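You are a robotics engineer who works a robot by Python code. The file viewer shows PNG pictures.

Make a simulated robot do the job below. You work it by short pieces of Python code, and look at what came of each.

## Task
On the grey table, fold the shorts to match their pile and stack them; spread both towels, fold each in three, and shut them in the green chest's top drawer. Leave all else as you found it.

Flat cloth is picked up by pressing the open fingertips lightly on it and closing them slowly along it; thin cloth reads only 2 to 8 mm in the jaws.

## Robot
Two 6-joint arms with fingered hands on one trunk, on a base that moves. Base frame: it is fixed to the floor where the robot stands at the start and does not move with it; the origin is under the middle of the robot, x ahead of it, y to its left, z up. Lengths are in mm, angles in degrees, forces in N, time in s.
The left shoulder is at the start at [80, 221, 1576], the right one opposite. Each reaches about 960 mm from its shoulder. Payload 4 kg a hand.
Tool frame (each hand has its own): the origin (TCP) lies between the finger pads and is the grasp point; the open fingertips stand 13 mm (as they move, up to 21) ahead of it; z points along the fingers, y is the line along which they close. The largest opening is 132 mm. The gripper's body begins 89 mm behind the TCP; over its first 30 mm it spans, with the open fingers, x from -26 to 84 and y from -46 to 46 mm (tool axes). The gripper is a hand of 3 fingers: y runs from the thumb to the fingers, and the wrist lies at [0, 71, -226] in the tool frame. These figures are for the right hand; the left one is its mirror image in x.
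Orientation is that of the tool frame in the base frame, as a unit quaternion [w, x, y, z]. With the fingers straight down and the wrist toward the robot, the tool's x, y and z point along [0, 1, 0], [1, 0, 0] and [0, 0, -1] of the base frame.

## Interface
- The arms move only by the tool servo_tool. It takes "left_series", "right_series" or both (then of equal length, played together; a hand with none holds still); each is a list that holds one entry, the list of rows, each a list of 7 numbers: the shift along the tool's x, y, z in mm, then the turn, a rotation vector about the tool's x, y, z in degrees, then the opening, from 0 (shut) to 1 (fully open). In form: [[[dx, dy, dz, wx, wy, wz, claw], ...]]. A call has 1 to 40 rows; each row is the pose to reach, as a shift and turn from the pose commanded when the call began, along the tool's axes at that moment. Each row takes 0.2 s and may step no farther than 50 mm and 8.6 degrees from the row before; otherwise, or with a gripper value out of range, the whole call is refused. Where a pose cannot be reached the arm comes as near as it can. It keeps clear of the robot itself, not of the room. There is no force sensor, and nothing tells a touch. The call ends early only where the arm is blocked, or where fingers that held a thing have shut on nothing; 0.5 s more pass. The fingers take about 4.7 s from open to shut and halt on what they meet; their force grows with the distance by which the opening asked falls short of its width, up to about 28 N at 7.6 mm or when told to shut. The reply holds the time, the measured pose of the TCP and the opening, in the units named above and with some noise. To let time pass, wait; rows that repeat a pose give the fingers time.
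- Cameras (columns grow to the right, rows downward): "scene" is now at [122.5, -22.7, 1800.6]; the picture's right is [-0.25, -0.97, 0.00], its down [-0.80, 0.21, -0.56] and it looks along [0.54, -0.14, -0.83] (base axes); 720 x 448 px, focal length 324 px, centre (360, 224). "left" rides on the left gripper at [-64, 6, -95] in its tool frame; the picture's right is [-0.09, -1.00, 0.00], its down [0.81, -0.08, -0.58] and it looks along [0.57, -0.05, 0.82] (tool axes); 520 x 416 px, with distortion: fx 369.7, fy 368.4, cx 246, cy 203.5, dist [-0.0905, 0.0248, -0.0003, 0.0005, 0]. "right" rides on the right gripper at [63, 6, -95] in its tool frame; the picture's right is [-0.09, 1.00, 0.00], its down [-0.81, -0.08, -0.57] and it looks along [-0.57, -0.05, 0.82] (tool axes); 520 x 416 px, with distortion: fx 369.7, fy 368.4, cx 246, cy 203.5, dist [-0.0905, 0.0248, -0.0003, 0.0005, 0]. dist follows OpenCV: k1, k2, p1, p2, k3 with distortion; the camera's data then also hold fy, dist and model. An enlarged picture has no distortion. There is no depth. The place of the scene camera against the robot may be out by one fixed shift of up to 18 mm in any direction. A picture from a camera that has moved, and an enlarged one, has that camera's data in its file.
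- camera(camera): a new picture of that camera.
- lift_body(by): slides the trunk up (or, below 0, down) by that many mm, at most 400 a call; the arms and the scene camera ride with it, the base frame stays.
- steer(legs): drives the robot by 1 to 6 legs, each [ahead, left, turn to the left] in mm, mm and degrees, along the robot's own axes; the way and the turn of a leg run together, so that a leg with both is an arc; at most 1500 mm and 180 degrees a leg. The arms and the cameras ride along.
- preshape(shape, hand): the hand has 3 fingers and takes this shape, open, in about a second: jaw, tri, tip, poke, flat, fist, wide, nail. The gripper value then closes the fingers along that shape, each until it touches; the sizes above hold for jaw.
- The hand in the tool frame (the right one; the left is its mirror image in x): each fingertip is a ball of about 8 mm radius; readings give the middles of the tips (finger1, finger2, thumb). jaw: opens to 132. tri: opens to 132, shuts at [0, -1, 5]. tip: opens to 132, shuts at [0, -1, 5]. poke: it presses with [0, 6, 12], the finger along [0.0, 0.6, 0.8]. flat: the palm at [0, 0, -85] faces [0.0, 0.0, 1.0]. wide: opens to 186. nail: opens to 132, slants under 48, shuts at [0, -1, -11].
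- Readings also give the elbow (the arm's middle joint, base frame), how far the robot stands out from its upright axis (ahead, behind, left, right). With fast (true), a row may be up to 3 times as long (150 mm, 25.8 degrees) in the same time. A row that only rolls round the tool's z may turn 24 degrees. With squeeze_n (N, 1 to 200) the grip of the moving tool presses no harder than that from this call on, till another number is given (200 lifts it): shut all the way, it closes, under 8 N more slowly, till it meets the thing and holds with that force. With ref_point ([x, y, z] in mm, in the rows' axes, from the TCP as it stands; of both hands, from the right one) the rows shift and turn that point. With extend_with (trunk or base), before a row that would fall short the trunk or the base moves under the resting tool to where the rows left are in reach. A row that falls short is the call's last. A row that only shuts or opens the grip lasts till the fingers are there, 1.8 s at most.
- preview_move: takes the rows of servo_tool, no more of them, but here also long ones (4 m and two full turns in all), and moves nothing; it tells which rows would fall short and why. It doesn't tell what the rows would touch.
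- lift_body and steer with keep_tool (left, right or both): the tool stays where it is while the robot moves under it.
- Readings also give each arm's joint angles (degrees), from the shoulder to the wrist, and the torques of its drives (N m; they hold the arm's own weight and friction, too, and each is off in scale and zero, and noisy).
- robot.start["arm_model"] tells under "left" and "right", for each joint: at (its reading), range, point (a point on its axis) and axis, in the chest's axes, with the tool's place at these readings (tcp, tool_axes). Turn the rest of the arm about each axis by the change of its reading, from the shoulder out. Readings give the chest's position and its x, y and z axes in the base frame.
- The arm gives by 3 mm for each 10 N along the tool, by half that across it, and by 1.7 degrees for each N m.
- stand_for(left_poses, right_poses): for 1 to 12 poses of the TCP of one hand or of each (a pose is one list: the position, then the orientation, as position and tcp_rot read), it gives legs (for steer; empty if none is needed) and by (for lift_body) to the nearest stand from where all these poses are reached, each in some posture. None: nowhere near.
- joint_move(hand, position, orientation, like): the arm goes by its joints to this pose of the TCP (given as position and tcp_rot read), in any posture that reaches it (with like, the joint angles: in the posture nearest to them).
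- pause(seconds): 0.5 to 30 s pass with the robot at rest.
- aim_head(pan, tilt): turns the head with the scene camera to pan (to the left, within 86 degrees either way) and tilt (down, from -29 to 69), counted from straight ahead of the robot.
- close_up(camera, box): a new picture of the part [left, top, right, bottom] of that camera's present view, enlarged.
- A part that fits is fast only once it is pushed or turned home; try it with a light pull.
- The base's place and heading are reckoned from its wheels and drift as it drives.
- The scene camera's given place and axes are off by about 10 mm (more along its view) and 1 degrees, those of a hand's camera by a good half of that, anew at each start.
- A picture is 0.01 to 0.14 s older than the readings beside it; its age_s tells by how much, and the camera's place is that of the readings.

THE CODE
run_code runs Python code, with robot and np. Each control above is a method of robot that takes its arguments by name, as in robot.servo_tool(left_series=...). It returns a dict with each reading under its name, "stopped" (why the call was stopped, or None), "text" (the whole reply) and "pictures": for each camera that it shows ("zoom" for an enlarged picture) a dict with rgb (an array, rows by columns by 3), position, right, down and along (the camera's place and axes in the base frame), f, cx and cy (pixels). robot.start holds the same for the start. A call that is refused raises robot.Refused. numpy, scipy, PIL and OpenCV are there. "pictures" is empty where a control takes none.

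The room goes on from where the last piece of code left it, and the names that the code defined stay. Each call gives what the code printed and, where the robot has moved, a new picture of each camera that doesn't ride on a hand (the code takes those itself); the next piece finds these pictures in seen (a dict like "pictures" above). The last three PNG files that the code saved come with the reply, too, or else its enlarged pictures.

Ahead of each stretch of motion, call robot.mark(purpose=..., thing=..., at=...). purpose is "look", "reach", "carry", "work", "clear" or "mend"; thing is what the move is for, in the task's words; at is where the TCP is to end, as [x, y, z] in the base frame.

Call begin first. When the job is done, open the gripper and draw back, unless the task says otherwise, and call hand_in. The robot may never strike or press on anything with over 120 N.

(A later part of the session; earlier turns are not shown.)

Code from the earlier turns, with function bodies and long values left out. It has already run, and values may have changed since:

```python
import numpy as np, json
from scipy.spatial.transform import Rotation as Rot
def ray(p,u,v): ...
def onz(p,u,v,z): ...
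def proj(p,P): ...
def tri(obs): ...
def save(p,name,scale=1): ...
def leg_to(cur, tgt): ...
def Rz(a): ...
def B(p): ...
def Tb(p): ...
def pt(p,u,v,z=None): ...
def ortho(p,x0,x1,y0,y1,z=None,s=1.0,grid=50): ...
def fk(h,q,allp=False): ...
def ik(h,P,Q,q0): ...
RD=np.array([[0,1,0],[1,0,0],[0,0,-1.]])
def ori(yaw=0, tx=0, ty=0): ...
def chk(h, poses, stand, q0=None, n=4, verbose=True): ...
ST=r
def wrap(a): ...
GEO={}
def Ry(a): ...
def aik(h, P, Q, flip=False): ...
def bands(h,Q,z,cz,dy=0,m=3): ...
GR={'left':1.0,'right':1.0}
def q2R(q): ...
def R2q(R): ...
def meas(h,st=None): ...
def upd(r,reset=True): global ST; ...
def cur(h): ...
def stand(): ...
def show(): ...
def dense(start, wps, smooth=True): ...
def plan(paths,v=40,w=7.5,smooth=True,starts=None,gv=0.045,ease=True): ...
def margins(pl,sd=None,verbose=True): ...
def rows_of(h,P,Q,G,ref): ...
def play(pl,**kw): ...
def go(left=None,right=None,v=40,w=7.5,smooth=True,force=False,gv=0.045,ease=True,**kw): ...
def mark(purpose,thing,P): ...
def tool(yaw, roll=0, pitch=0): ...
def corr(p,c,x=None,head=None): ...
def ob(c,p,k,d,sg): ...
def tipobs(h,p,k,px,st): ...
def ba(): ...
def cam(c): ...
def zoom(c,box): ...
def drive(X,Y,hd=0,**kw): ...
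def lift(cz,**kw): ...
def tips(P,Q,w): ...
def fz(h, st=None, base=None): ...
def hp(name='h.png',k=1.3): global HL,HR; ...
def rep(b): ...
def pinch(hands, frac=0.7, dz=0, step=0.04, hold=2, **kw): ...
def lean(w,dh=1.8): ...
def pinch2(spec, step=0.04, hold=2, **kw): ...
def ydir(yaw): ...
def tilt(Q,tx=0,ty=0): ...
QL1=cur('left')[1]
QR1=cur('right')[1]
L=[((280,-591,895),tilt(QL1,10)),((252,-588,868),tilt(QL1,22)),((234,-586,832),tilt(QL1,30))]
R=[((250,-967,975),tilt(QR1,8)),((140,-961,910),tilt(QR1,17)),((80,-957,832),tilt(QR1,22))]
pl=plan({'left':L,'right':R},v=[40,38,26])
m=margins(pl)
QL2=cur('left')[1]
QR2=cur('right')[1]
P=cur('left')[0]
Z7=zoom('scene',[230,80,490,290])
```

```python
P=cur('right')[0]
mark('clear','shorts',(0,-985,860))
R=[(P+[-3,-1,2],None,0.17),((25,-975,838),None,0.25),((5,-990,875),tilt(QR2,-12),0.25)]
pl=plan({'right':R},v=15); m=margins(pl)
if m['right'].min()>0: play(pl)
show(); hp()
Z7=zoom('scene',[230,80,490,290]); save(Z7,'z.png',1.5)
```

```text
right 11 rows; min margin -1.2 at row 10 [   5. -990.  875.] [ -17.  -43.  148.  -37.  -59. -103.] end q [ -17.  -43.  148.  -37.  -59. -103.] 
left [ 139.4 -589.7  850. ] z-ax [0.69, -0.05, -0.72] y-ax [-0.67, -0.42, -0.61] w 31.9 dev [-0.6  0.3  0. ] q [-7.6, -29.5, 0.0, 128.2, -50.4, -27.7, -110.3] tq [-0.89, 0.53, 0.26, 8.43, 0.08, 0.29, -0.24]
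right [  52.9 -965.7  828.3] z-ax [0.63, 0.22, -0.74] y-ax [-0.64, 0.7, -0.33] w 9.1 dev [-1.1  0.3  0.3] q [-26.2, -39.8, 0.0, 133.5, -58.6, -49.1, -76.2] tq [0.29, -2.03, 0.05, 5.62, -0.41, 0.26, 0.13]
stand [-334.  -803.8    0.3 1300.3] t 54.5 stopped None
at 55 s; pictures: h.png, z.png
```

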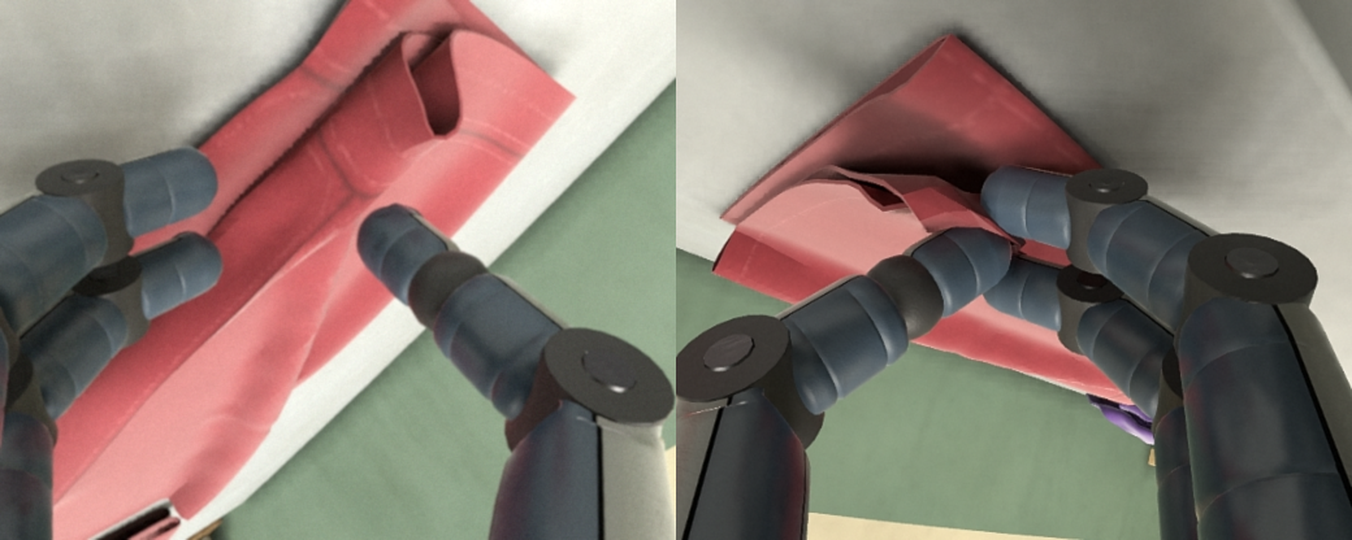

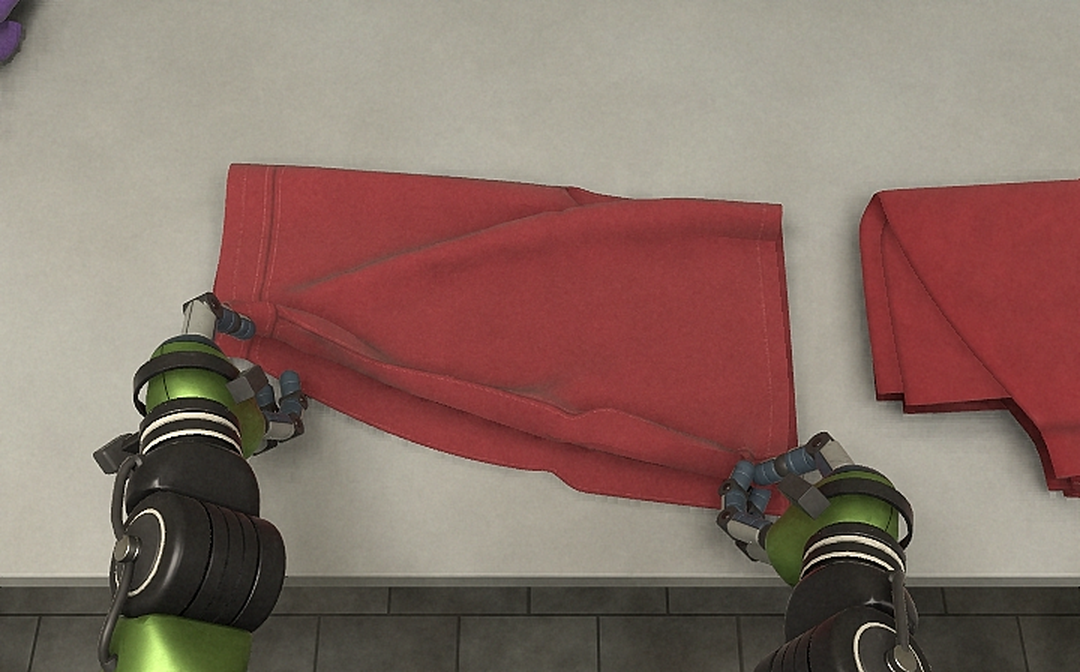

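```python
mark('clear','shorts',(12,-995,855))
go(right=[(P+[-3,-1,2],None,0.17),((28,-977,836),None,0.25),((12,-995,855),tilt(QR2,-10),0.25)],v=15)
show(); hp()
Z7=zoom('scene',[230,80,490,290]); save(Z7,'z.png',1.5)
```

```text
left [ 139.6 -589.8  850.7] z-ax [0.69, -0.05, -0.72] y-ax [-0.67, -0.42, -0.61] w 31.9 dev [-0.4  0.2  0.7] q [-7.6, -29.5, 0.0, 128.3, -50.3, -27.8, -110.4] tq [-0.79, 0.24, 0.32, 8.13, 0.02, 0.34, -0.21]
right [  10.  -995.   855.3] z-ax [0.5, 0.22, -0.84] y-ax [-0.68, 0.7, -0.22] w 31.5 dev [-2.   0.   0.3] q [-16.0, -44.4, 0.0, 144.6, -38.7, -52.3, -99.7] tq [0.3, -2.52, -0.21, 5.83, -0.3, 0.41, 0.25]
stand [-334.3 -803.9    0.3 1300.3] t 57.5 stopped None
at 58 s; pictures: scene, h.png, z.png
```

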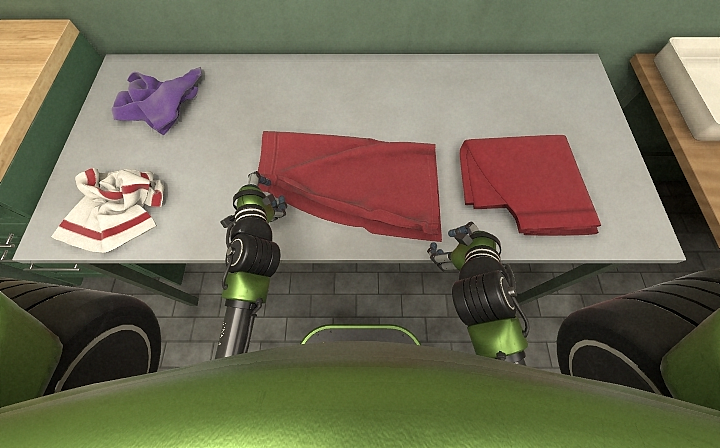

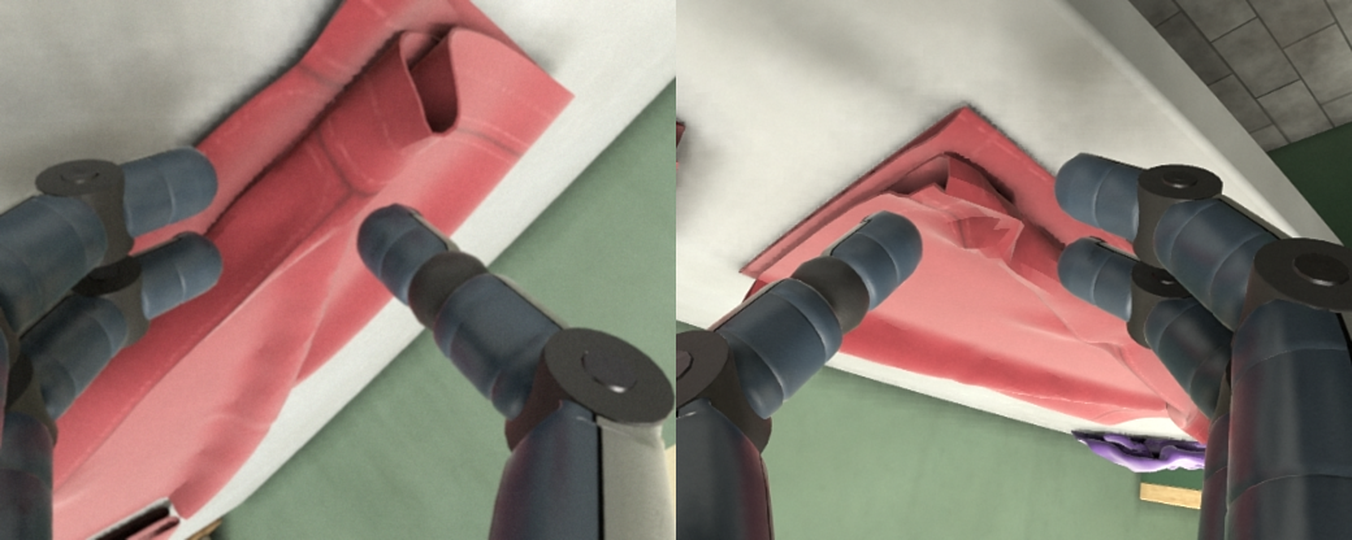

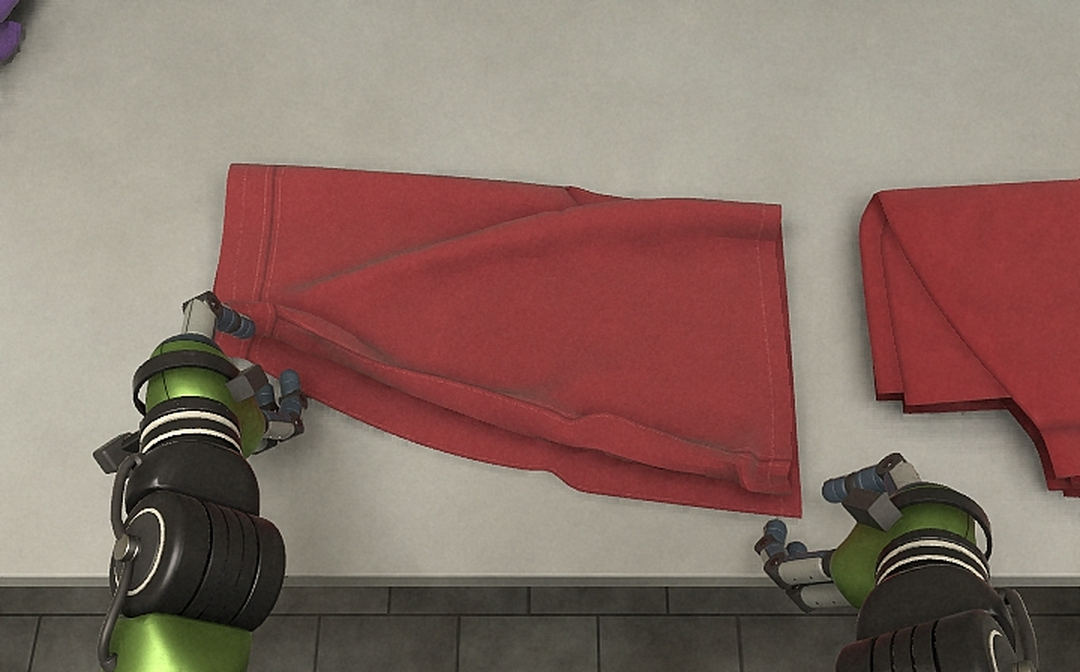

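```python
Z8=zoom('scene',[250,160,450,250]); save(Z8,'z.png',2)
save(ortho(Z7,-30,450,-1100,-480,z=815,s=1.8),'o3.png')
k=1.3
print(tri([(HL,352/k,192/k),(Z7,275/1.5,306/1.5)]), Tb(tri([(HL,352/k,192/k),(Z7,275/1.5,306/1.5)])[0]))
print(Tb(tri([(HL,574/k,97/k),(Z7,231/1.5,164/1.5)])[0]),Tb(tri([(HR,(966-676)/k,105/k),(Z7,801/1.5,517/1.5)])[0]))
```

```text
(array([ 652.4, -806.7,  829.2]), [4.8, 4.8]) [ 197.3 -594.1  829.2]
[ 352.2 -534.6  820.4] [   29.7 -1001.7   803.1]
at 58 s; pictures: z.png, o3.png
```

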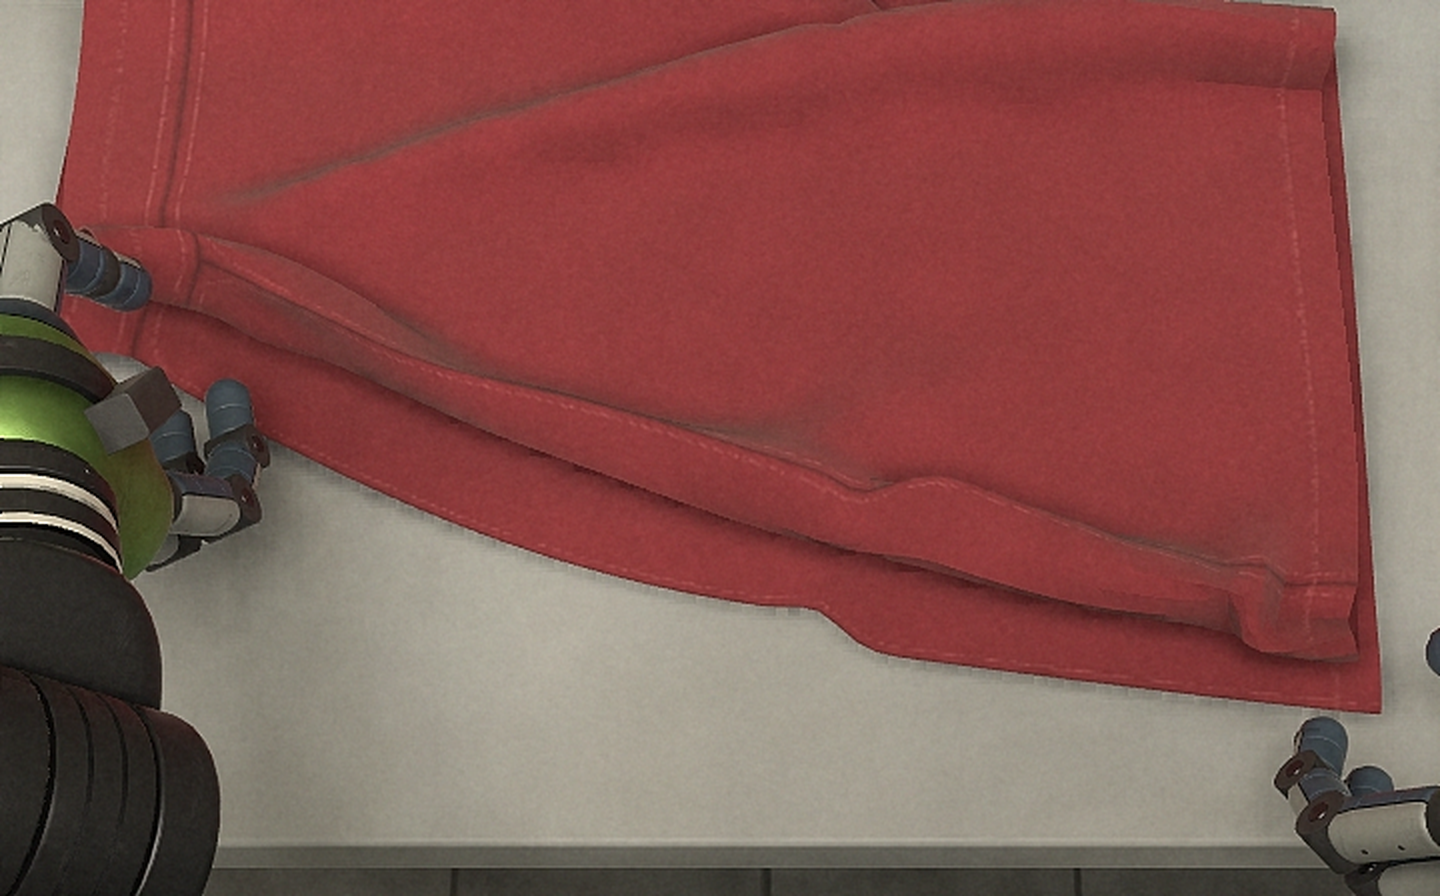

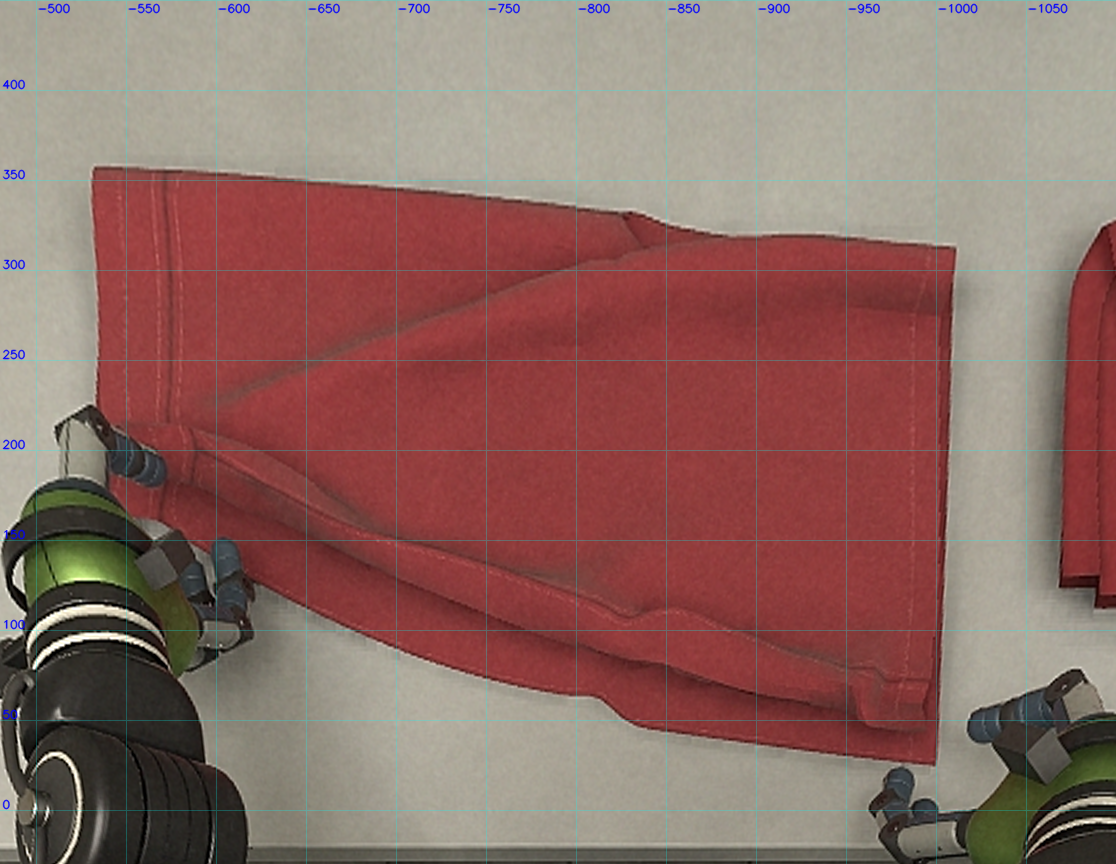

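```python
cl=np.array([180,-640,823.]); dl=np.array([-0.9,0.43,0]); cr=np.array([100,-890,823.]); dr=np.array([-0.96,0.28,0])
Ql=tool(-115,0); Qr=tool(76,0)
up=np.array([0,0,1.])
L=[(cl-30*dl+50*up,Ql,0.7),(cl-36*dl,Ql,0.8)]; R=[(cr-30*dr+50*up,Qr,0.7),(cr-36*dr,Qr,0.8)]
for cz in (1400,1430,1460):
    dz=cz-1300; st={h:(meas(h)[0]+[0,0,dz],meas(h)[1],GR[h]) for h in('left','right')}
    print(cz); margins(plan({'left':L+[(cl+75*dl,)],'right':R+[(cr+70*dr,)]},starts=st),(*stand()[:3],cz))
```

```text
1400
left 17 rows; min margin 18.3 at row 10 [ 206.7 -652.8  874. ] [ -17.   12.   94.  -40.  -97. -106.] end q [ -15.   -4.  105.  -39.  -91. -105.] 
right 17 rows; min margin -13.3 at row 16 [  32.8 -870.4  823. ] [ -36.   -0.  100.  -32. -128.  -54.] end q [ -36.   -0.  100.  -32. -128.  -54.] 
1430
left 17 rows; min margin 19.3 at row 0 [ 142.8 -593.1  980.2] [  -9.  -27.  128.  -50.  -32. -111.] end q [ -15.   -4.  100.  -39.  -87. -101.] 
right 17 rows; min margin -9.0 at row 16 [  32.8 -870.4  823. ] [ -36.   -0.   96.  -30. -124.  -51.] end q [ -36.   -0.   96.  -30. -124.  -51.] 
1460
left 17 rows; min margin 19.6 at row 0 [ 142.8 -593.1 1008.5] [  -9.  -27.  127.  -50.  -32. -111.] end q [-15.  -4.  94. -40. -84. -98.] 
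right 17 rows; min margin -4.6 at row 16 [  32.8 -870.4  823. ] [ -36.   -0.   90.  -29. -120.  -48.] end q [ -36.   -0.   90.  -29. -120.  -48.]
at 58 s; pictures: none, as the robot has not moved
```

```python
Qr=tool(80,-15,2); cr=np.array([100,-890,824.])
R=[(cr-30*dr+50*up,Qr,0.7),(cr-36*dr,Qr,0.8)]
st={h:(meas(h)[0]+[0,0,130],meas(h)[1],GR[h]) for h in('left','right')}
m=margins(plan({'left':L+[(cl+75*dl,)],'right':R+[(cr+70*dr,)]},starts=st),(*stand()[:3],1430))
assert m['right'].min()>0
mark('mend','shorts',cr-36*dr)
lift(1430)
go(left=L,right=R,v=[35,18]); b1=dict(ST); show(); hp('h0.png')
go(left=[(cl+20*dl,),(cl+78*dl+[0,0,-2],)],right=[(cr+20*dr,),(cr+72*dr+[0,0,-2],)],v=14); rep(b1)
hp(); Z7=zoom('scene',[230,110,490,300]); save(Z7,'z.png',1.5)
```

```text
left 17 rows; min margin 19.3 at row 0 [ 142.8 -593.1  980.2] [  -9.  -27.  128.  -50.  -32. -111.] end q [ -15.   -4.  100.  -39.  -87. -101.] 
right 17 rows; min margin -0.6 at row 16 [  32.8 -870.4  824. ] [ -42.   -8.  102.  -36. -116.  -42.] end q [ -42.   -8.  102.  -36. -116.  -42.] 
Traceback (most recent call last):
  File "code34", line 6, in <module>
    assert m['right'].min()>0
           ^^^^^^^^^^^^^^^^^^
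AssertionError
at 58 s; pictures: none, as the robot has not moved
```

```python
Qr=tool(88,-16,2)
R=[(cr-30*dr+50*up,Qr,0.7),(cr-38*dr,Qr,0.8)]
m=margins(plan({'left':L+[(cl+75*dl,)],'right':R+[(cr+72*dr,)]},starts=st),(*stand()[:3],1430))
assert m['right'].min()>0
mark('mend','shorts',cr-36*dr)
lift(1430)
go(left=L,right=R,v=[35,18]); b1=dict(ST); show(); hp('h0.png')
go(left=[(cl+20*dl,),(cl+78*dl+[0,0,-2],)],right=[(cr+20*dr,),(cr+72*dr+[0,0,-2],)],v=14); rep(b1)
hp(); Z7=zoom('scene',[230,110,490,300]); save(Z7,'z.png',1.5)
```

```text
left 17 rows; min margin 19.3 at row 0 [ 142.8 -593.1  980.2] [  -9.  -27.  128.  -50.  -32. -111.] end q [ -15.   -4.  100.  -39.  -87. -101.] 
right 17 rows; min margin 3.1 at row 0 [  15.8 -989.3  984.6] [-18. -42. 144. -40. -57. -98.] end q [ -44.  -10.  104.  -39. -111.  -47.] 
lift None [-334.2 -803.8    0.3 1429.9]
left [ 212.8 -655.7  823.3] z-ax [-0.0, 0.0, -1.0] y-ax [-0.43, -0.9, 0.0] w 107.2 dev [ 0.4 -0.2  0.3] q [-17.5, 11.6, 0.0, 81.4, -39.7, -87.3, -97.8] tq [-1.12, 9.46, 0.28, 7.23, -0.16, -0.06, -0.2]
right [ 138.2 -899.7  824.8] z-ax [0.28, 0.02, -0.96] y-ax [0.03, 1.0, 0.03] w 104.5 dev [1.7 1.  0.8] q [-29.9, -0.2, 0.0, 94.9, -40.7, -101.6, -58.4] tq [0.26, 6.12, -0.26, 4.37, -0.32, 0.07, 0.25]
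stand [-331.3 -803.6    0.3 1429.9] t 63.1 stopped None
[('left', 5.6, [110.6, -605.7, 821.4], [0.8, 0.7, 0.4], 104.1), ('right', 2.8, [32.3, -869.3, 822.4], [1.4, 0.5, 0.4], 104.5)]
at 66 s; pictures: scene, h0.png, h.png, z.png
```

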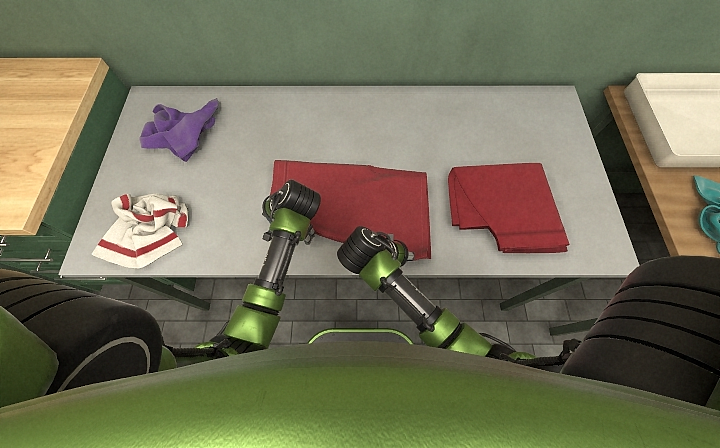

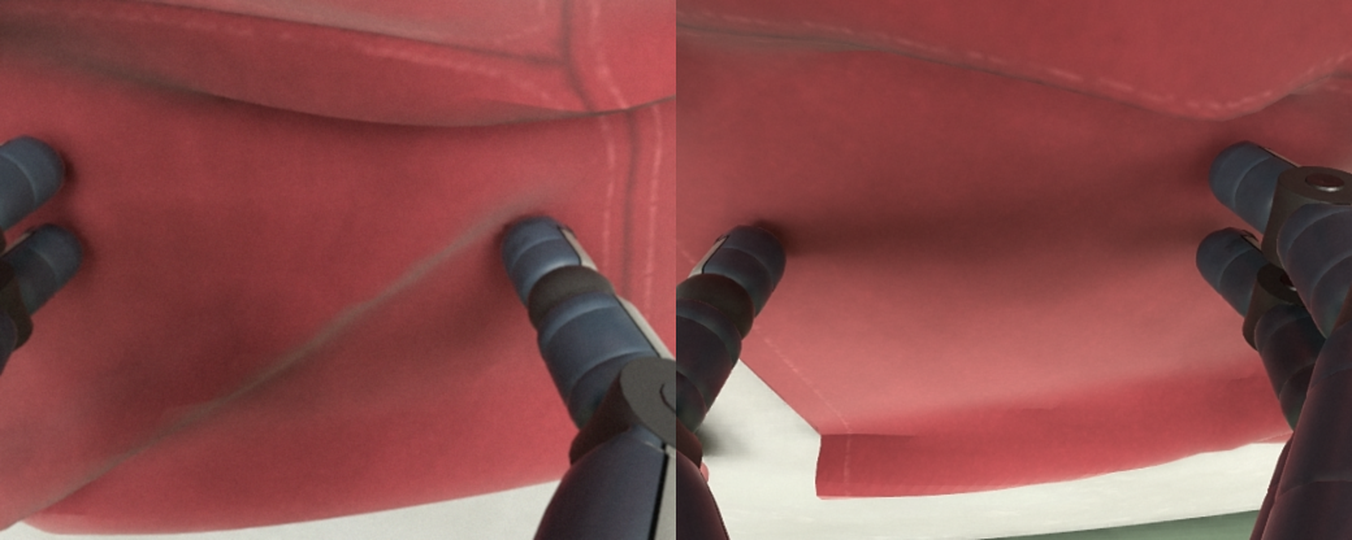

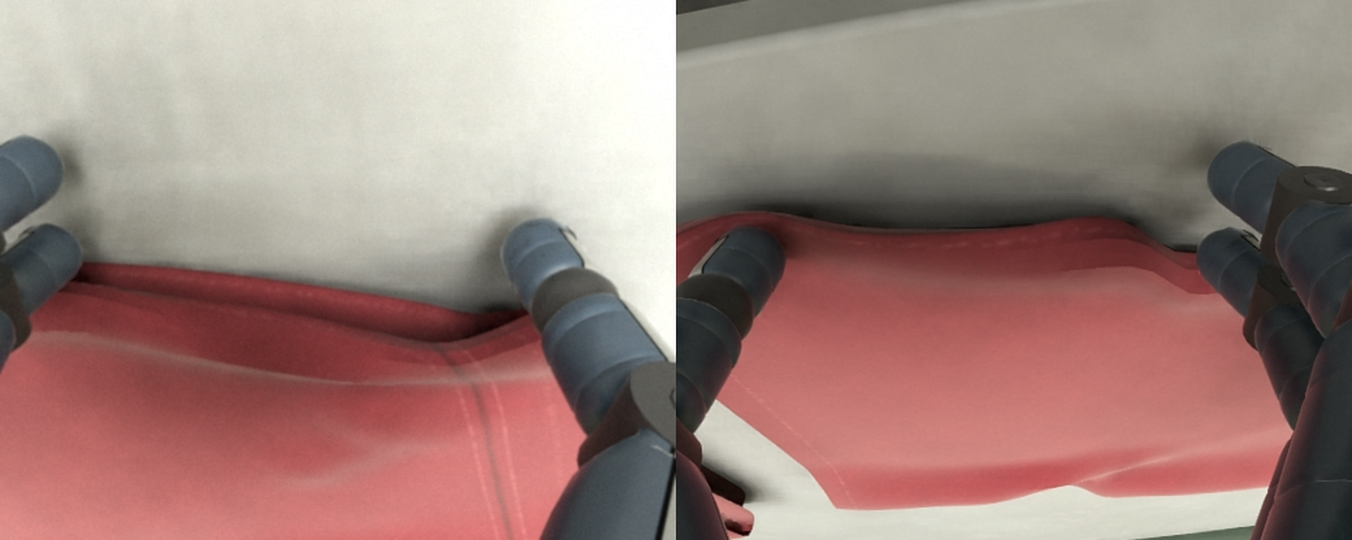

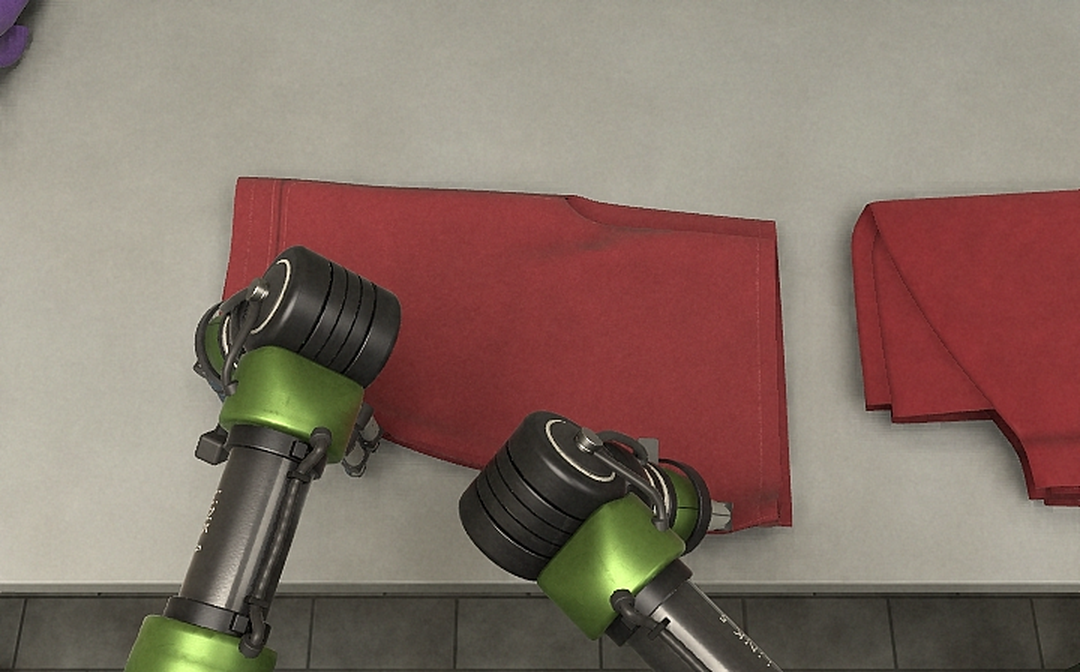

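```python
def segd(p1,q1,p2,q2):
    d1=q1-p1; d2=q2-p2; r=p1-p2; a=d1@d1; e=d2@d2; f=d2@r; c=d1@r; b=d1@d2; den=a*e-b*b
    s=np.clip((b*f-c*e)/den,0,1) if den>1e-9 else 0.; t=(b*s+f)/e
    if t<0: t=0; s=np.clip(-c/a,0,1)
    elif t>1: t=1; s=np.clip((b-c)/a,0,1)
    return np.linalg.norm(p1+d1*s-p2-d2*t)
def caps(h,P,Q,E,W,w=20):
    sg=1 if h=='left' else -1; T=lambda *v:P+Q@np.array(v,float)
    return [(np.array([75,221.*sg,0]),E,62),(E,E+(W-E)*0.45,55),(E+(W-E)*0.45,W,40),(W,W+(E-W)*0.12,62),(W,T(0,0,-140),45),(T(0,0,-140),T(0,0,-100),42),
            (T(0,0,-97),T(-sg*70,6,-97),17),(T(0,25,-89),T(0,w/2+30,-45),24),(T(0,w/2+30,-45),T(0,w/2+8,5),18),(T(0,-25,-89),T(0,-w/2-30,-45),15),(T(0,-w/2-30,-45),T(0,-w/2-8,5),11)]
BODY=(np.array([0,0,-50.]),np.array([0,0,-900.]),150)
def score(poses,sd,w=20):
    Rs=Rz(sd[2]); c=np.array([sd[0],sd[1],sd[3]]); C={}; mj=99; qs={}
    for h,(P,Q) in poses.items():
        P1=Rs.T@(np.array(P,float)-c); Q1=Rs.T@Q; q,m,E,W=aik(h,P1,Q1); mj=min(mj,m); qs[h]=q
        if q is None: return m,-99,-99,qs
        C[h]=caps(h,P1,Q1,E,W,w)
    cl=min(segd(a[0],a[1],b[0],b[1])-a[2]-b[2] for a in C['left'] for b in C['right']) if len(C)==2 else 999
    cb=min(segd(a[0],a[1],BODY[0],BODY[1])-a[2]-BODY[2] for h in C for a in C[h][1:])
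    return mj,cl,cb,qs
def search(keys,Xs,Ys,Hs,Zs,top=4,w=20):
    res=[]
    for X in Xs:
     for Y in Ys:
      for Hh in Hs:
       for Z in Zs:
        sd=(X,Y,Hh,Z); Rs=Rz(Hh); c=np.array([X,Y,Z])
        mj=min(aik(h,Rs.T@(np.array(P,float)-c),Rs.T@Q)[1] for k in keys for h,(P,Q) in k.items())
        if mj<0: continue
        sc=[score(k,sd,w) for k in keys]; cl=min(s[1] for s in sc); cb=min(s[2] for s in sc)
        res.append((min(mj*3,cl,cb),sd,round(mj,1),round(cl),round(cb)))
    res.sort(key=lambda x:-x[0])
    for x in res[:top]: print('  ',x[1],'joint',x[2],'arms',x[3],'body',x[4])
    if not res: print('   none')
    return res
save(ortho(Z7,-30,450,-1400,-480,z=810,s=1.4),'o3.png')
import time; t0=time.time()
for yl,yr in [(-110,-75),(90,-90),(-90,-90)]:
    K=lambda y,z,ty:{'left':((178,y,z),tilt(tool(yl),0,ty)),'right':((322,y,z),tilt(tool(yr),0,ty))}
    print(yl,yr,'start'); search([K(-555,815,0),K(-490,825,0),K(-580,950,0)],(-330,-280,-230),range(-1100,-600,100),(0,15,30,45),(1380,1430,1480),3)
    print('end'); search([K(-780,970,10),K(-900,900,20),K(-960,830,25)],(-330,-280,-230),range(-1400,-700,100),(0,15,30,45),(1380,1430,1480),3)
print(time.time()-t0)
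```

```text
-110 -75 start
   (-230, -900, 30, 1380) joint 13.7 arms 37 body 38
   (-230, -900, 45, 1380) joint 17.8 arms 33 body 29
   (-230, -900, 45, 1430) joint 23.9 arms 32 body 25
end
   (-230, -1300, 30, 1380) joint 7.2 arms 16 body 19
   (-230, -1300, 45, 1480) joint 29.1 arms 22 body 7
   (-280, -1300, 45, 1430) joint 23.5 arms 5 body 22
90 -90 start
   (-280, -800, 30, 1430) joint 5.6 arms 15 body 75
   (-280, -800, 45, 1430) joint 9.0 arms 15 body 65
   (-280, -700, 30, 1380) joint 7.1 arms 15 body 47
end
   (-280, -1300, 45, 1430) joint 6.7 arms 15 body 75
   (-280, -1300, 45, 1480) joint 16.3 arms 15 body 88
   (-280, -1200, 45, 1480) joint 9.5 arms 15 body 45
-90 -90 start
   (-230, -900, 30, 1380) joint 3.3 arms -3 body 44
   (-230, -900, 45, 1380) joint 7.6 arms -4 body 35
   (-230, -900, 45, 1430) joint 13.2 arms -4 body 30
end
   (-230, -1300, 45, 1480) joint 28.6 arms -6 body 19
   (-230, -1300, 30, 1380) joint 18.0 arms -7 body 22
   (-230, -1300, 45, 1430) joint 26.2 arms -8 body 9
2.0013506412506104
at 66 s; pictures: o3.png
```

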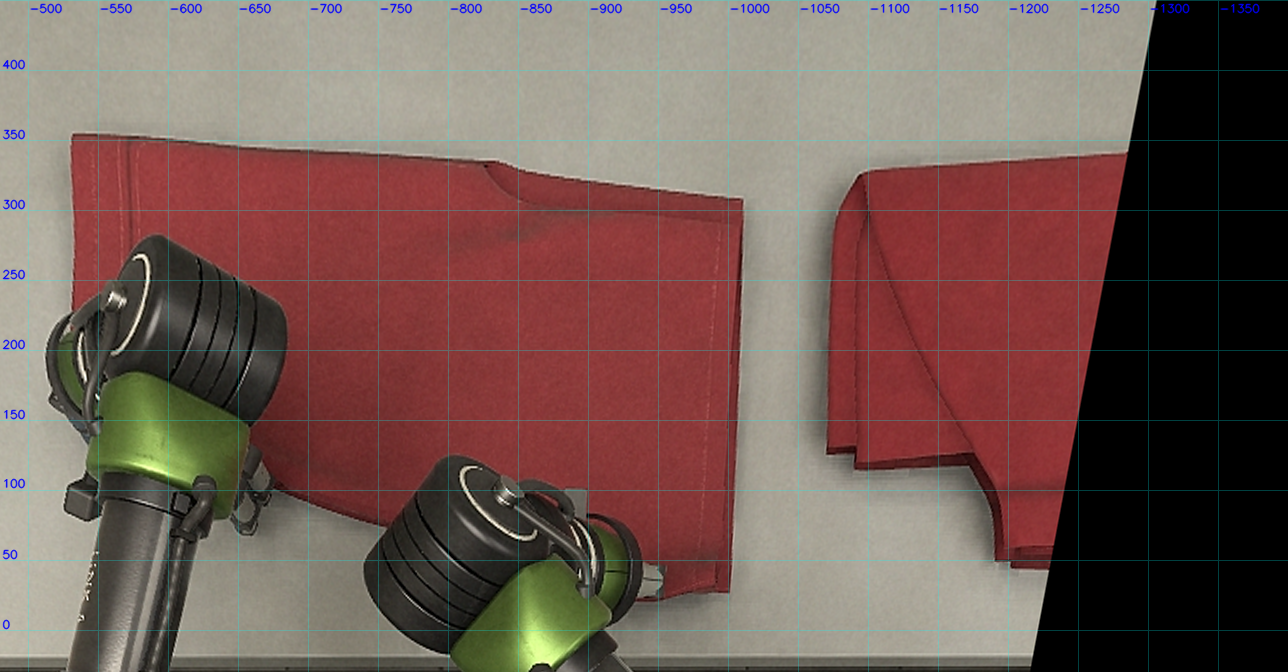

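```python
def K(y,z,ty,yl=-108,yr=-76): return {'left':((182,y,z),tilt(tool(yl),0,ty)),'right':((327,y,z),tilt(tool(yr),0,ty))}
res=[]
for X in (-300,-270,-240):
 for Y in (-850,-900,-950):
  for Hh in (30,40,50):
   for Z in (1380,1430,1480):
    for D in (260,320):
     ks=[(k,(X,Y,Hh,Z)) for k in (K(-555,815,0),K(-478,825,0),K(-560,940,0))]+[(k,(X,Y-D,Hh,Z)) for k in (K(-900,880,10),K(-921,830,10),K(-985,828,0))]
     sc=[score(k,s,30) for k,s in ks]; m=[min(s[i] for s in sc) for i in range(3)]
     res.append((min(m[0]*3,m[1],m[2]),(X,Y,Hh,Z,D),np.round(m)))
res.sort(key=lambda x:-x[0])
for x in res[:12]: print(x[1:])
S5=cam('scene'); print('leg foot',Tb(onz(S5,503,306,0)),'left leg',Tb(onz(S5,207,306,0)),'wood leg',Tb(onz(S5,551,332,0)), 'base front corner',Tb(onz(S5,318,332,300)),Tb(onz(S5,309,344,300)))
```

```text
((-240, -950, 50, 1430, 320), array([ 9., 11.,  9.]))
((-240, -950, 50, 1380, 320), array([25., 11.,  8.]))
((-270, -950, 50, 1380, 320), array([20.,  4., 19.]))
((-240, -900, 40, 1430, 320), array([9., 3., 6.]))
((-240, -900, 40, 1380, 320), array([19.,  3.,  6.]))
((-240, -900, 50, 1480, 320), array([15., -1., -4.]))
((-270, -900, 40, 1380, 320), array([19., -4., 14.]))
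((-240, -900, 50, 1430, 320), array([28., -5., -7.]))
((-240, -850, 30, 1380, 320), array([12., -8.,  7.]))
((-240, -900, 50, 1380, 320), array([22., -4., -8.]))
((-240, -850, 40, 1480, 320), array([14., -8., -6.]))
((-240, -950, 50, 1430, 260), array([  9.,  -8., -10.]))
leg foot [   36.9 -1525.4     0. ] left leg [ 35.  -24.4   0. ] wood leg [  -88.2 -1738.4     0. ] base front corner [-118.4 -632.9  300. ] [-163.9 -599.6  300. ]
at 66 s; pictures: none, as the robot has not moved
```

```python
def best(yl,yr,swap=False,top=4):
  def K(y,z,ty):
    a,b=((182,y,z),(327,y,z)) if not swap else ((327,y,z),(182,y,z))
    return {'left':(a,tilt(tool(yl),0,ty)),'right':(b,tilt(tool(yr),0,ty))}
  A_=[K(-555,815,0),K(-478,825,0),K(-560,930,0)]; B_=[K(-830,930,0),K(-921,830,0),K(-985,828,0)]
  res=[]
  for X in (-300,-250):
   for Hh in ((0,15,30,45) if not swap else (0,-15,-30,-45)):
    for Z in (1380,1430,1480):
      def ev(ks,Y):
        sd=(X,Y,Hh,Z); Rs=Rz(Hh); c=np.array([X,Y,Z])
        mj=min(aik(h,Rs.T@(np.array(P,float)-c),Rs.T@Q)[1] for k in ks for h,(P,Q) in k.items())
        if mj<0: return np.array([mj,-99,-99])
        sc=[score(k,sd,30) for k in ks]; return np.array([min(s[i] for s in sc) for i in range(3)])
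      Ys=range(-1200,-200,60)
      ea={Y:ev(A_,Y) for Y in Ys}; eb={Y:ev(B_,Y) for Y in Ys}
      for Y in Ys:
        for D in (0,180,240,300):
          if Y-D in eb:
            m=np.minimum(ea[Y],eb[Y-D]); res.append((min(m[0]*3,m[1],m[2])+(6 if D==0 else 0),(X,Y,Hh,Z,D),m.round()))
  res.sort(key=lambda x:-x[0]); print(yl,yr,swap)
  for x in res[:top]: print('  ',x[1:])
for a in [(90,-90,False),(110,-90,False),(110,-75,False),(90,-90,True),(90,-110,True),(90,90,True),(75,108,True)]: best(*a)
```

```text
90 -90 False
   ((-300, -720, 30, 1380, 240), array([ 8., 16., 18.]))
   ((-300, -720, 30, 1380, 300), array([ 6., 16., 30.]))
   ((-300, -660, 30, 1380, 300), array([10., 16., 18.]))
   ((-300, -780, 30, 1430, 180), array([10., 16., 21.]))
110 -90 False
   ((-300, -600, 0, 1380, 300), array([19., 28., 29.]))
   ((-300, -840, 30, 1380, 240), array([12., 28., 33.]))
   ((-300, -780, 30, 1380, 300), array([13., 28., 33.]))
   ((-300, -780, 30, 1430, 300), array([19., 28., 34.]))
110 -75 False
   ((-300, -600, 0, 1380, 300), array([17., 28., 29.]))
   ((-300, -780, 30, 1380, 300), array([13., 28., 33.]))
   ((-300, -780, 30, 1430, 300), array([11., 28., 34.]))
   ((-250, -900, 45, 1430, 300), array([13., 28., 39.]))
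90 -90 True
   ((-300, -480, -30, 1380, 180), array([ 7., 16., 23.]))
   ((-300, -480, -30, 1380, 240), array([11., 16., 23.]))
   ((-300, -480, -30, 1380, 300), array([14., 16., 23.]))
   ((-300, -420, -30, 1380, 240), array([ 7., 16., 36.]))
90 -110 True
   ((-300, -540, 0, 1380, 300), array([20., 28., 31.]))
   ((-300, -240, -45, 1380, 300), array([14., 28., 70.]))
   ((-250, -240, -45, 1380, 300), array([ 9., 28., 46.]))
   ((-250, -240, -45, 1430, 300), array([15., 28., 48.]))
90 90 True
   ((-250, -240, -45, 1380, 300), array([  9., -15.,   9.]))
   ((-250, -240, -45, 1430, 300), array([ 15., -16.,  10.]))
   ((-250, -300, -30, 1380, 300), array([  0., -23.,  11.]))
   ((-300, -240, -45, 1380, 300), array([ 13., -23.,  33.]))
75 108 True
   ((-250, -240, -45, 1380, 300), array([19., -2.,  3.]))
   ((-250, -300, -30, 1380, 300), array([ 10., -12.,   7.]))
   ((-250, -300, -45, 1480, 300), array([ 18., -17., -11.]))
   ((-250, -300, -45, 1380, 240), array([ 17., -21., -15.]))
at 66 s; pictures: none, as the robot has not moved
```

```python
def rel(P,Q,sd_to,sd_now=None):
    # pose now, such that after the robot goes to sd_to the tool is at (P,Q)
    s0=sd_now or stand(); Rr=Rz(s0[2]-sd_to[2])
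    return Rr@(np.array(P,float)-[sd_to[0],sd_to[1],sd_to[3]])+[s0[0],s0[1],s0[3]],Rr@Q
def yawof(Q): 
    z=Q[:,2]; ax=np.cross(z,[0,0,-1.]); s=np.linalg.norm(ax); R=np.eye(3) if s<1e-9 else Rot.from_rotvec(ax/s*np.arctan2(s,-z[2])).as_matrix()
    y=(R@Q)[:,1]; return np.degrees(np.arctan2(y[1],y[0])),Rot.from_matrix(R.T).as_rotvec()
def turnpath(h,P1,Q1,g1,T=0,bump=(0,0,0),n=8,start=None,sd=None,rise=0):
    sd=sd or stand(); P0,Q0,g0=start or (*cur(h),GR[h]); y0,t0=yawof(Q0); y1,t1=yawof(Q1)
    sg=1 if h=='left' else -1; sh=Rz(sd[2])@[75,221*sg,0]+[sd[0],sd[1],0]
    az=lambda P:np.degrees(np.arctan2(P[1]-sh[1],P[0]-sh[0]))
    y0=az(P0)+wrap(y0-az(P0)); y1=az(P1)+wrap(y1-az(P1)); out=[]; P1=np.array(P1,float)
    for s in np.arange(1,n+1)/n:
        P=P0+(P1-P0)*s+np.array(bump)*np.sin(np.pi*s); P[2]+=rise*np.sin(np.pi*s**0.5)
        a=np.radians(az(P)); tv=t0+(t1-t0)*s+np.radians(T)*np.sin(np.pi*s)*np.array([np.sin(a),-np.cos(a),0])
        out.append((P,Rot.from_rotvec(tv).as_matrix()@Rz(y0+(y1-y0)*s)@RD,g0+(g1-g0)*s))
    return out
def audit(pl,sd=None,quiet=False):
    sd=sd or stand(); n=len(next(iter(pl.values()))[0]); out=[]; low=[]
    for i in range(n):
        ps={h:((pl[h][0][i],pl[h][1][i]) if h in pl else cur(h)) for h in('left','right')}
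        w=max(pl[h][2][i] for h in pl)*132; s=score(ps,sd,w); out.append(s[:3])
        low.append(min(min(c[0][2]-c[2],c[1][2]-c[2]) for h in pl for c in caps(h,*ps[h],ps[h][0]+[0,0,400],ps[h][0]+ps[h][1]@GEO[h]['w'],pl[h][2][i]*132)[3:7]))
    out=np.array(out)
    if not quiet: print(n,'rows: joint %.1f@%d arms %.0f@%d body %.0f@%d lowest housing %.0f'%(out[:,0].min(),out[:,0].argmin(),out[:,1].min(),out[:,1].argmin(),out[:,2].min(),out[:,2].argmin(),min(low)))
    return out
def bestturn(h,P1,Q1,g1,sd=None,start=None,Ts=(0,15,25,35,45,55),bumps=None,rise=0,good=6):
    sd=sd or stand(); res=[]
    for T in Ts:
        for b in bumps or [(0,0,0)]:
            wp=turnpath(h,P1,Q1,g1,T,b,sd=sd,start=start,rise=rise)
            m=margins(plan({h:wp},starts={h:start} if start else None),sd,False)[h][1:].min(); res.append((min(m,good)-T*0.01-np.linalg.norm(b)*0.003,m,T,b,wp))
    res.sort(key=lambda x:-x[0]); print(h,'turn: margin %.1f tilt %d bump'%res[0][1:3],res[0][3]); return res[0][4]
SD=(-300,-780,30,stand()[3]); w=50
gl=(np.array([190,-560,880.]),tool(110)); gr=(np.array([327,-555,880.]),tool(-90))
a=rel(*gl,SD); b=rel(*gr,SD); print(a[0],b[0])
wl=bestturn('left',*a,w/132,bumps=[(0,0,0),(60,60,0),(0,80,0)],rise=35); wr=bestturn('right',*b,w/132,bumps=[(0,0,0),(60,-60,0),(0,-80,0)],rise=35)
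pl=plan({'left':wl,'right':wr},w=8); o=audit(pl); print(o.round(0).T); print(pl['right'][0][:5],pl['left'][0][:5])
```

```text
[ 202.4 -854.8  880. ] [ 323.9 -918.3  880. ]
left turn: margin 14.2 tilt 45 bump (0, 0, 0)
right turn: margin 6.2 tilt 55 bump (60, -60, 0)
32 rows: joint 5.0@0 arms 18@31 body 8@0 lowest housing 879
[[  5.   6.   8.  11.  13.  16.  15.  15.  14.  14.  15.  16.  16.  16.  17.  17.  16.  16.  17.  16.  16.  16.  17.  17.  18.  19.  21.  22.  24.
   25.  27.  27.]
 [ 39.  46.  53.  57.  60.  71.  82.  91. 100. 117. 124. 122. 122. 120. 119. 118. 118. 117. 111. 101.  91.  84.  76.  64.  55.  48.  42.  33.  28.
   23.  19.  18.]
 [  8.  13.  17.  20.  23.  25.  27.  28.  28.  28.  27.  26.  25.  24.  24.  26.  28.  29.  30.  31.  33.  36.  38.  41.  45.  49.  53.  56.  61.
   65.  70.  72.]]
[[  35.5 -872.2  826.1]
 [  48.3 -878.5  836.7]
 [  62.5 -885.5  847. ]
 [  76.9 -892.4  855.2]
 [  91.3 -899.2  860.9]] [[ 110.7 -608.8  825.1]
 [ 113.1 -615.3  835.8]
 [ 115.9 -622.7  846.1]
 [ 118.7 -630.3  854.3]
 [ 121.5 -637.9  860. ]]
at 66 s; pictures: none, as the robot has not moved
```

```python
def lifted(h,dz): P,Q=cur(h); return (P+[0,0,dz],Q,GR[h])
sl_,sr_=lifted('left',18),lifted('right',18)
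wl=[sl_]+turnpath('left',*a,w/132,45,(0,0,0),start=sl_,rise=45); wr=[sr_]+turnpath('right',*b,w/132,55,(70,-60,0),start=sr_,rise=45)
pl=plan({'left':wl,'right':wr},w=8); o=audit(pl)
assert o[:,0].min()>1
mark('reach','shorts',gr[0])
play(pl); show()
drive(*SD[:3]); show()
hp(); S5=cam('scene')
```

```text
32 rows: joint 1.8@1 arms 18@31 body 7@0 lowest housing 891
left [ 202.8 -855.3  880.5] z-ax [-0.0, -0.0, -1.0] y-ax [0.17, 0.99, -0.0] w 50.5 dev [ 0.4 -0.5  0.5] q [-23.5, 20.1, 0.0, 79.1, 38.6, -88.2, 106.5] tq [-0.66, 11.46, 0.33, 7.58, 0.75, 0.03, -0.25]
right [ 324.7 -917.9  881.2] z-ax [0.0, 0.0, -1.0] y-ax [-0.49, -0.87, 0.0] w 51.3 dev [0.8 0.4 1.2] q [-4.8, 26.0, 0.0, 70.2, 33.5, -73.6, 121.4] tq [0.08, 12.25, -0.25, 5.33, 0.27, 0.34, 0.2]
stand [-330.1 -804.2    0.3 1429.9] t 72.7 stopped None
drive [37. 15. 30.] None [-299.2 -778.8   28.9 1429.9] [-303.1 -780.1    0. ]
left [ 191.9 -565.3  880.6] z-ax [0.0, 0.0, -1.0] y-ax [-0.33, 0.94, 0.0] w 50.5 dev None q [-23.5, 20.0, 0.0, 79.2, 38.6, -88.1, 106.4] tq [-0.53, 12.0, 0.27, 7.03, 0.61, 0.05, -0.32]
right [ 328.9 -561.2  881.3] z-ax [0.0, 0.0, -1.0] y-ax [-0.01, -1.0, -0.0] w 51.3 dev None q [-4.8, 26.0, 0.0, 70.2, 33.5, -73.6, 121.2] tq [-0.11, 12.53, -0.31, 5.1, 0.28, 0.33, 0.09]
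stand [-299.2 -778.8   28.9 1429.9] t 74.7 stopped None
at 75 s; pictures: scene, h.png
```

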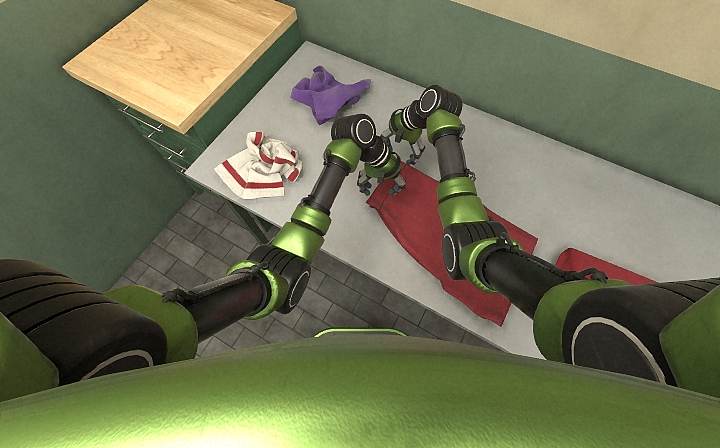

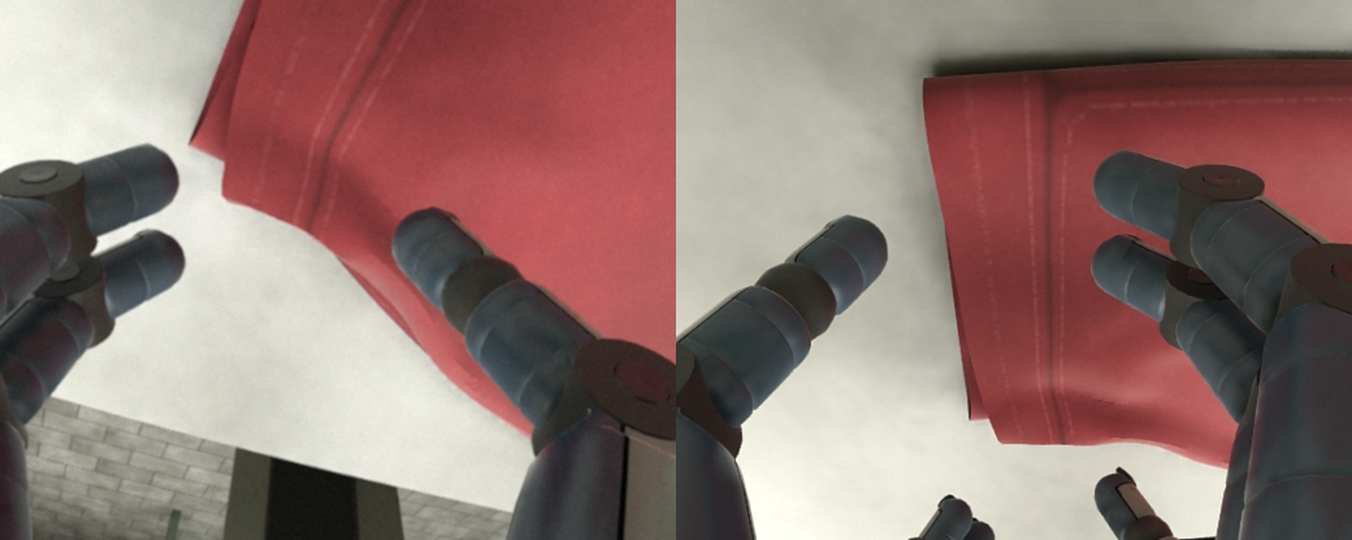

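```python
k=1.3
def T2(l,r): X,e=tri([(HL,l[0]/k,l[1]/k),(HR,(r[0]-676)/k,r[1]/k)]); return Tb(X),e
print('bottom corner',T2((189,143),(969,420))); print('top corner',T2((222,197),(1000,443))); print('band seam',T2((307,232),(1062,446)))
for z in (803,812): print(z,'L bottom',pt(HL,189/k,143/k,z),'L top',pt(HL,222/k,197/k,z),'L edge',pt(HL,245/k,0,z),'R fold corner',pt(HR,(924-676)/k,78/k,z),'R edge',pt(HR,(945-676)/k,240/k,z))
print('table',pt(S5,185,173),pt(S5,305,41),pt(S5,540,352))
```

```text
bottom corner (array([ 172.2, -530.3,  812.2]), [1.0, 1.0])
top corner (array([ 161. , -547.1,  820.5]), [0.2, 0.2])
band seam (array([ 163.1, -580.3,  826.3]), [0.5, 0.5])
803 L bottom [ 168.  -528.4  803. ] L top [ 151. -547.  803.] L edge [ 223.1 -531.3  803. ] R fold corner [ 351.6 -539.7  803. ] R edge [ 283.8 -536.1  803. ]
812 L bottom [ 172.2 -529.3  812. ] L top [ 156.2 -547.   812. ] L edge [ 224.4 -532.1  812. ] R fold corner [ 353.6 -541.2  812. ] R edge [ 289.3 -537.8  812. ]
table [ -3.7  18.6 800. ] [690.2  16.8 800. ] [   21.9 -1113.8   800. ]
at 75 s; pictures: none, as the robot has not moved
```

```python
def lean(w,dh=1.8): return float(np.degrees(np.arcsin(np.clip(dh/(w+16.6),-0.13,0.13))))
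w=62; hs=w/2+8.3
Ql=tool(108,0,lean(w,-4.0)); Qr=tool(-90,0,lean(w,6.6))
pl_=np.array([186,-517,0])-ydir(108)*hs; pr_=np.array([331,-528,0])+ydir(-90)*hs
Lw=[((*pl_[:2],838),Ql,w/132),((*pl_[:2],820),),((*pl_[:2],811),)]; Rw=[((*pr_[:2],838),Qr,w/132),((*pr_[:2],820),),((*pr_[:2],811),)]
pl=plan({'left':Lw,'right':Rw},v=[20,10,5]); audit(pl); print(pl_,pr_)
mark('reach','shorts',(*pr_[:2],812))
play(pl); rep(ST); hp('h0.png')
```

```text
8 rows: joint 27.9@0 arms 18@0 body 73@0 lowest housing 869
[ 198.1 -554.4    0. ] [ 331.  -567.3    0. ]
[('left', -0.0, [198.2, -553.6, 816.0], [0.1, 0.7, 5.0], 61.2), ('right', -0.0, [331.3, -565.0, 817.2], [0.3, 2.3, 6.2], 60.8)]
at 77 s; pictures: scene, h0.png
```

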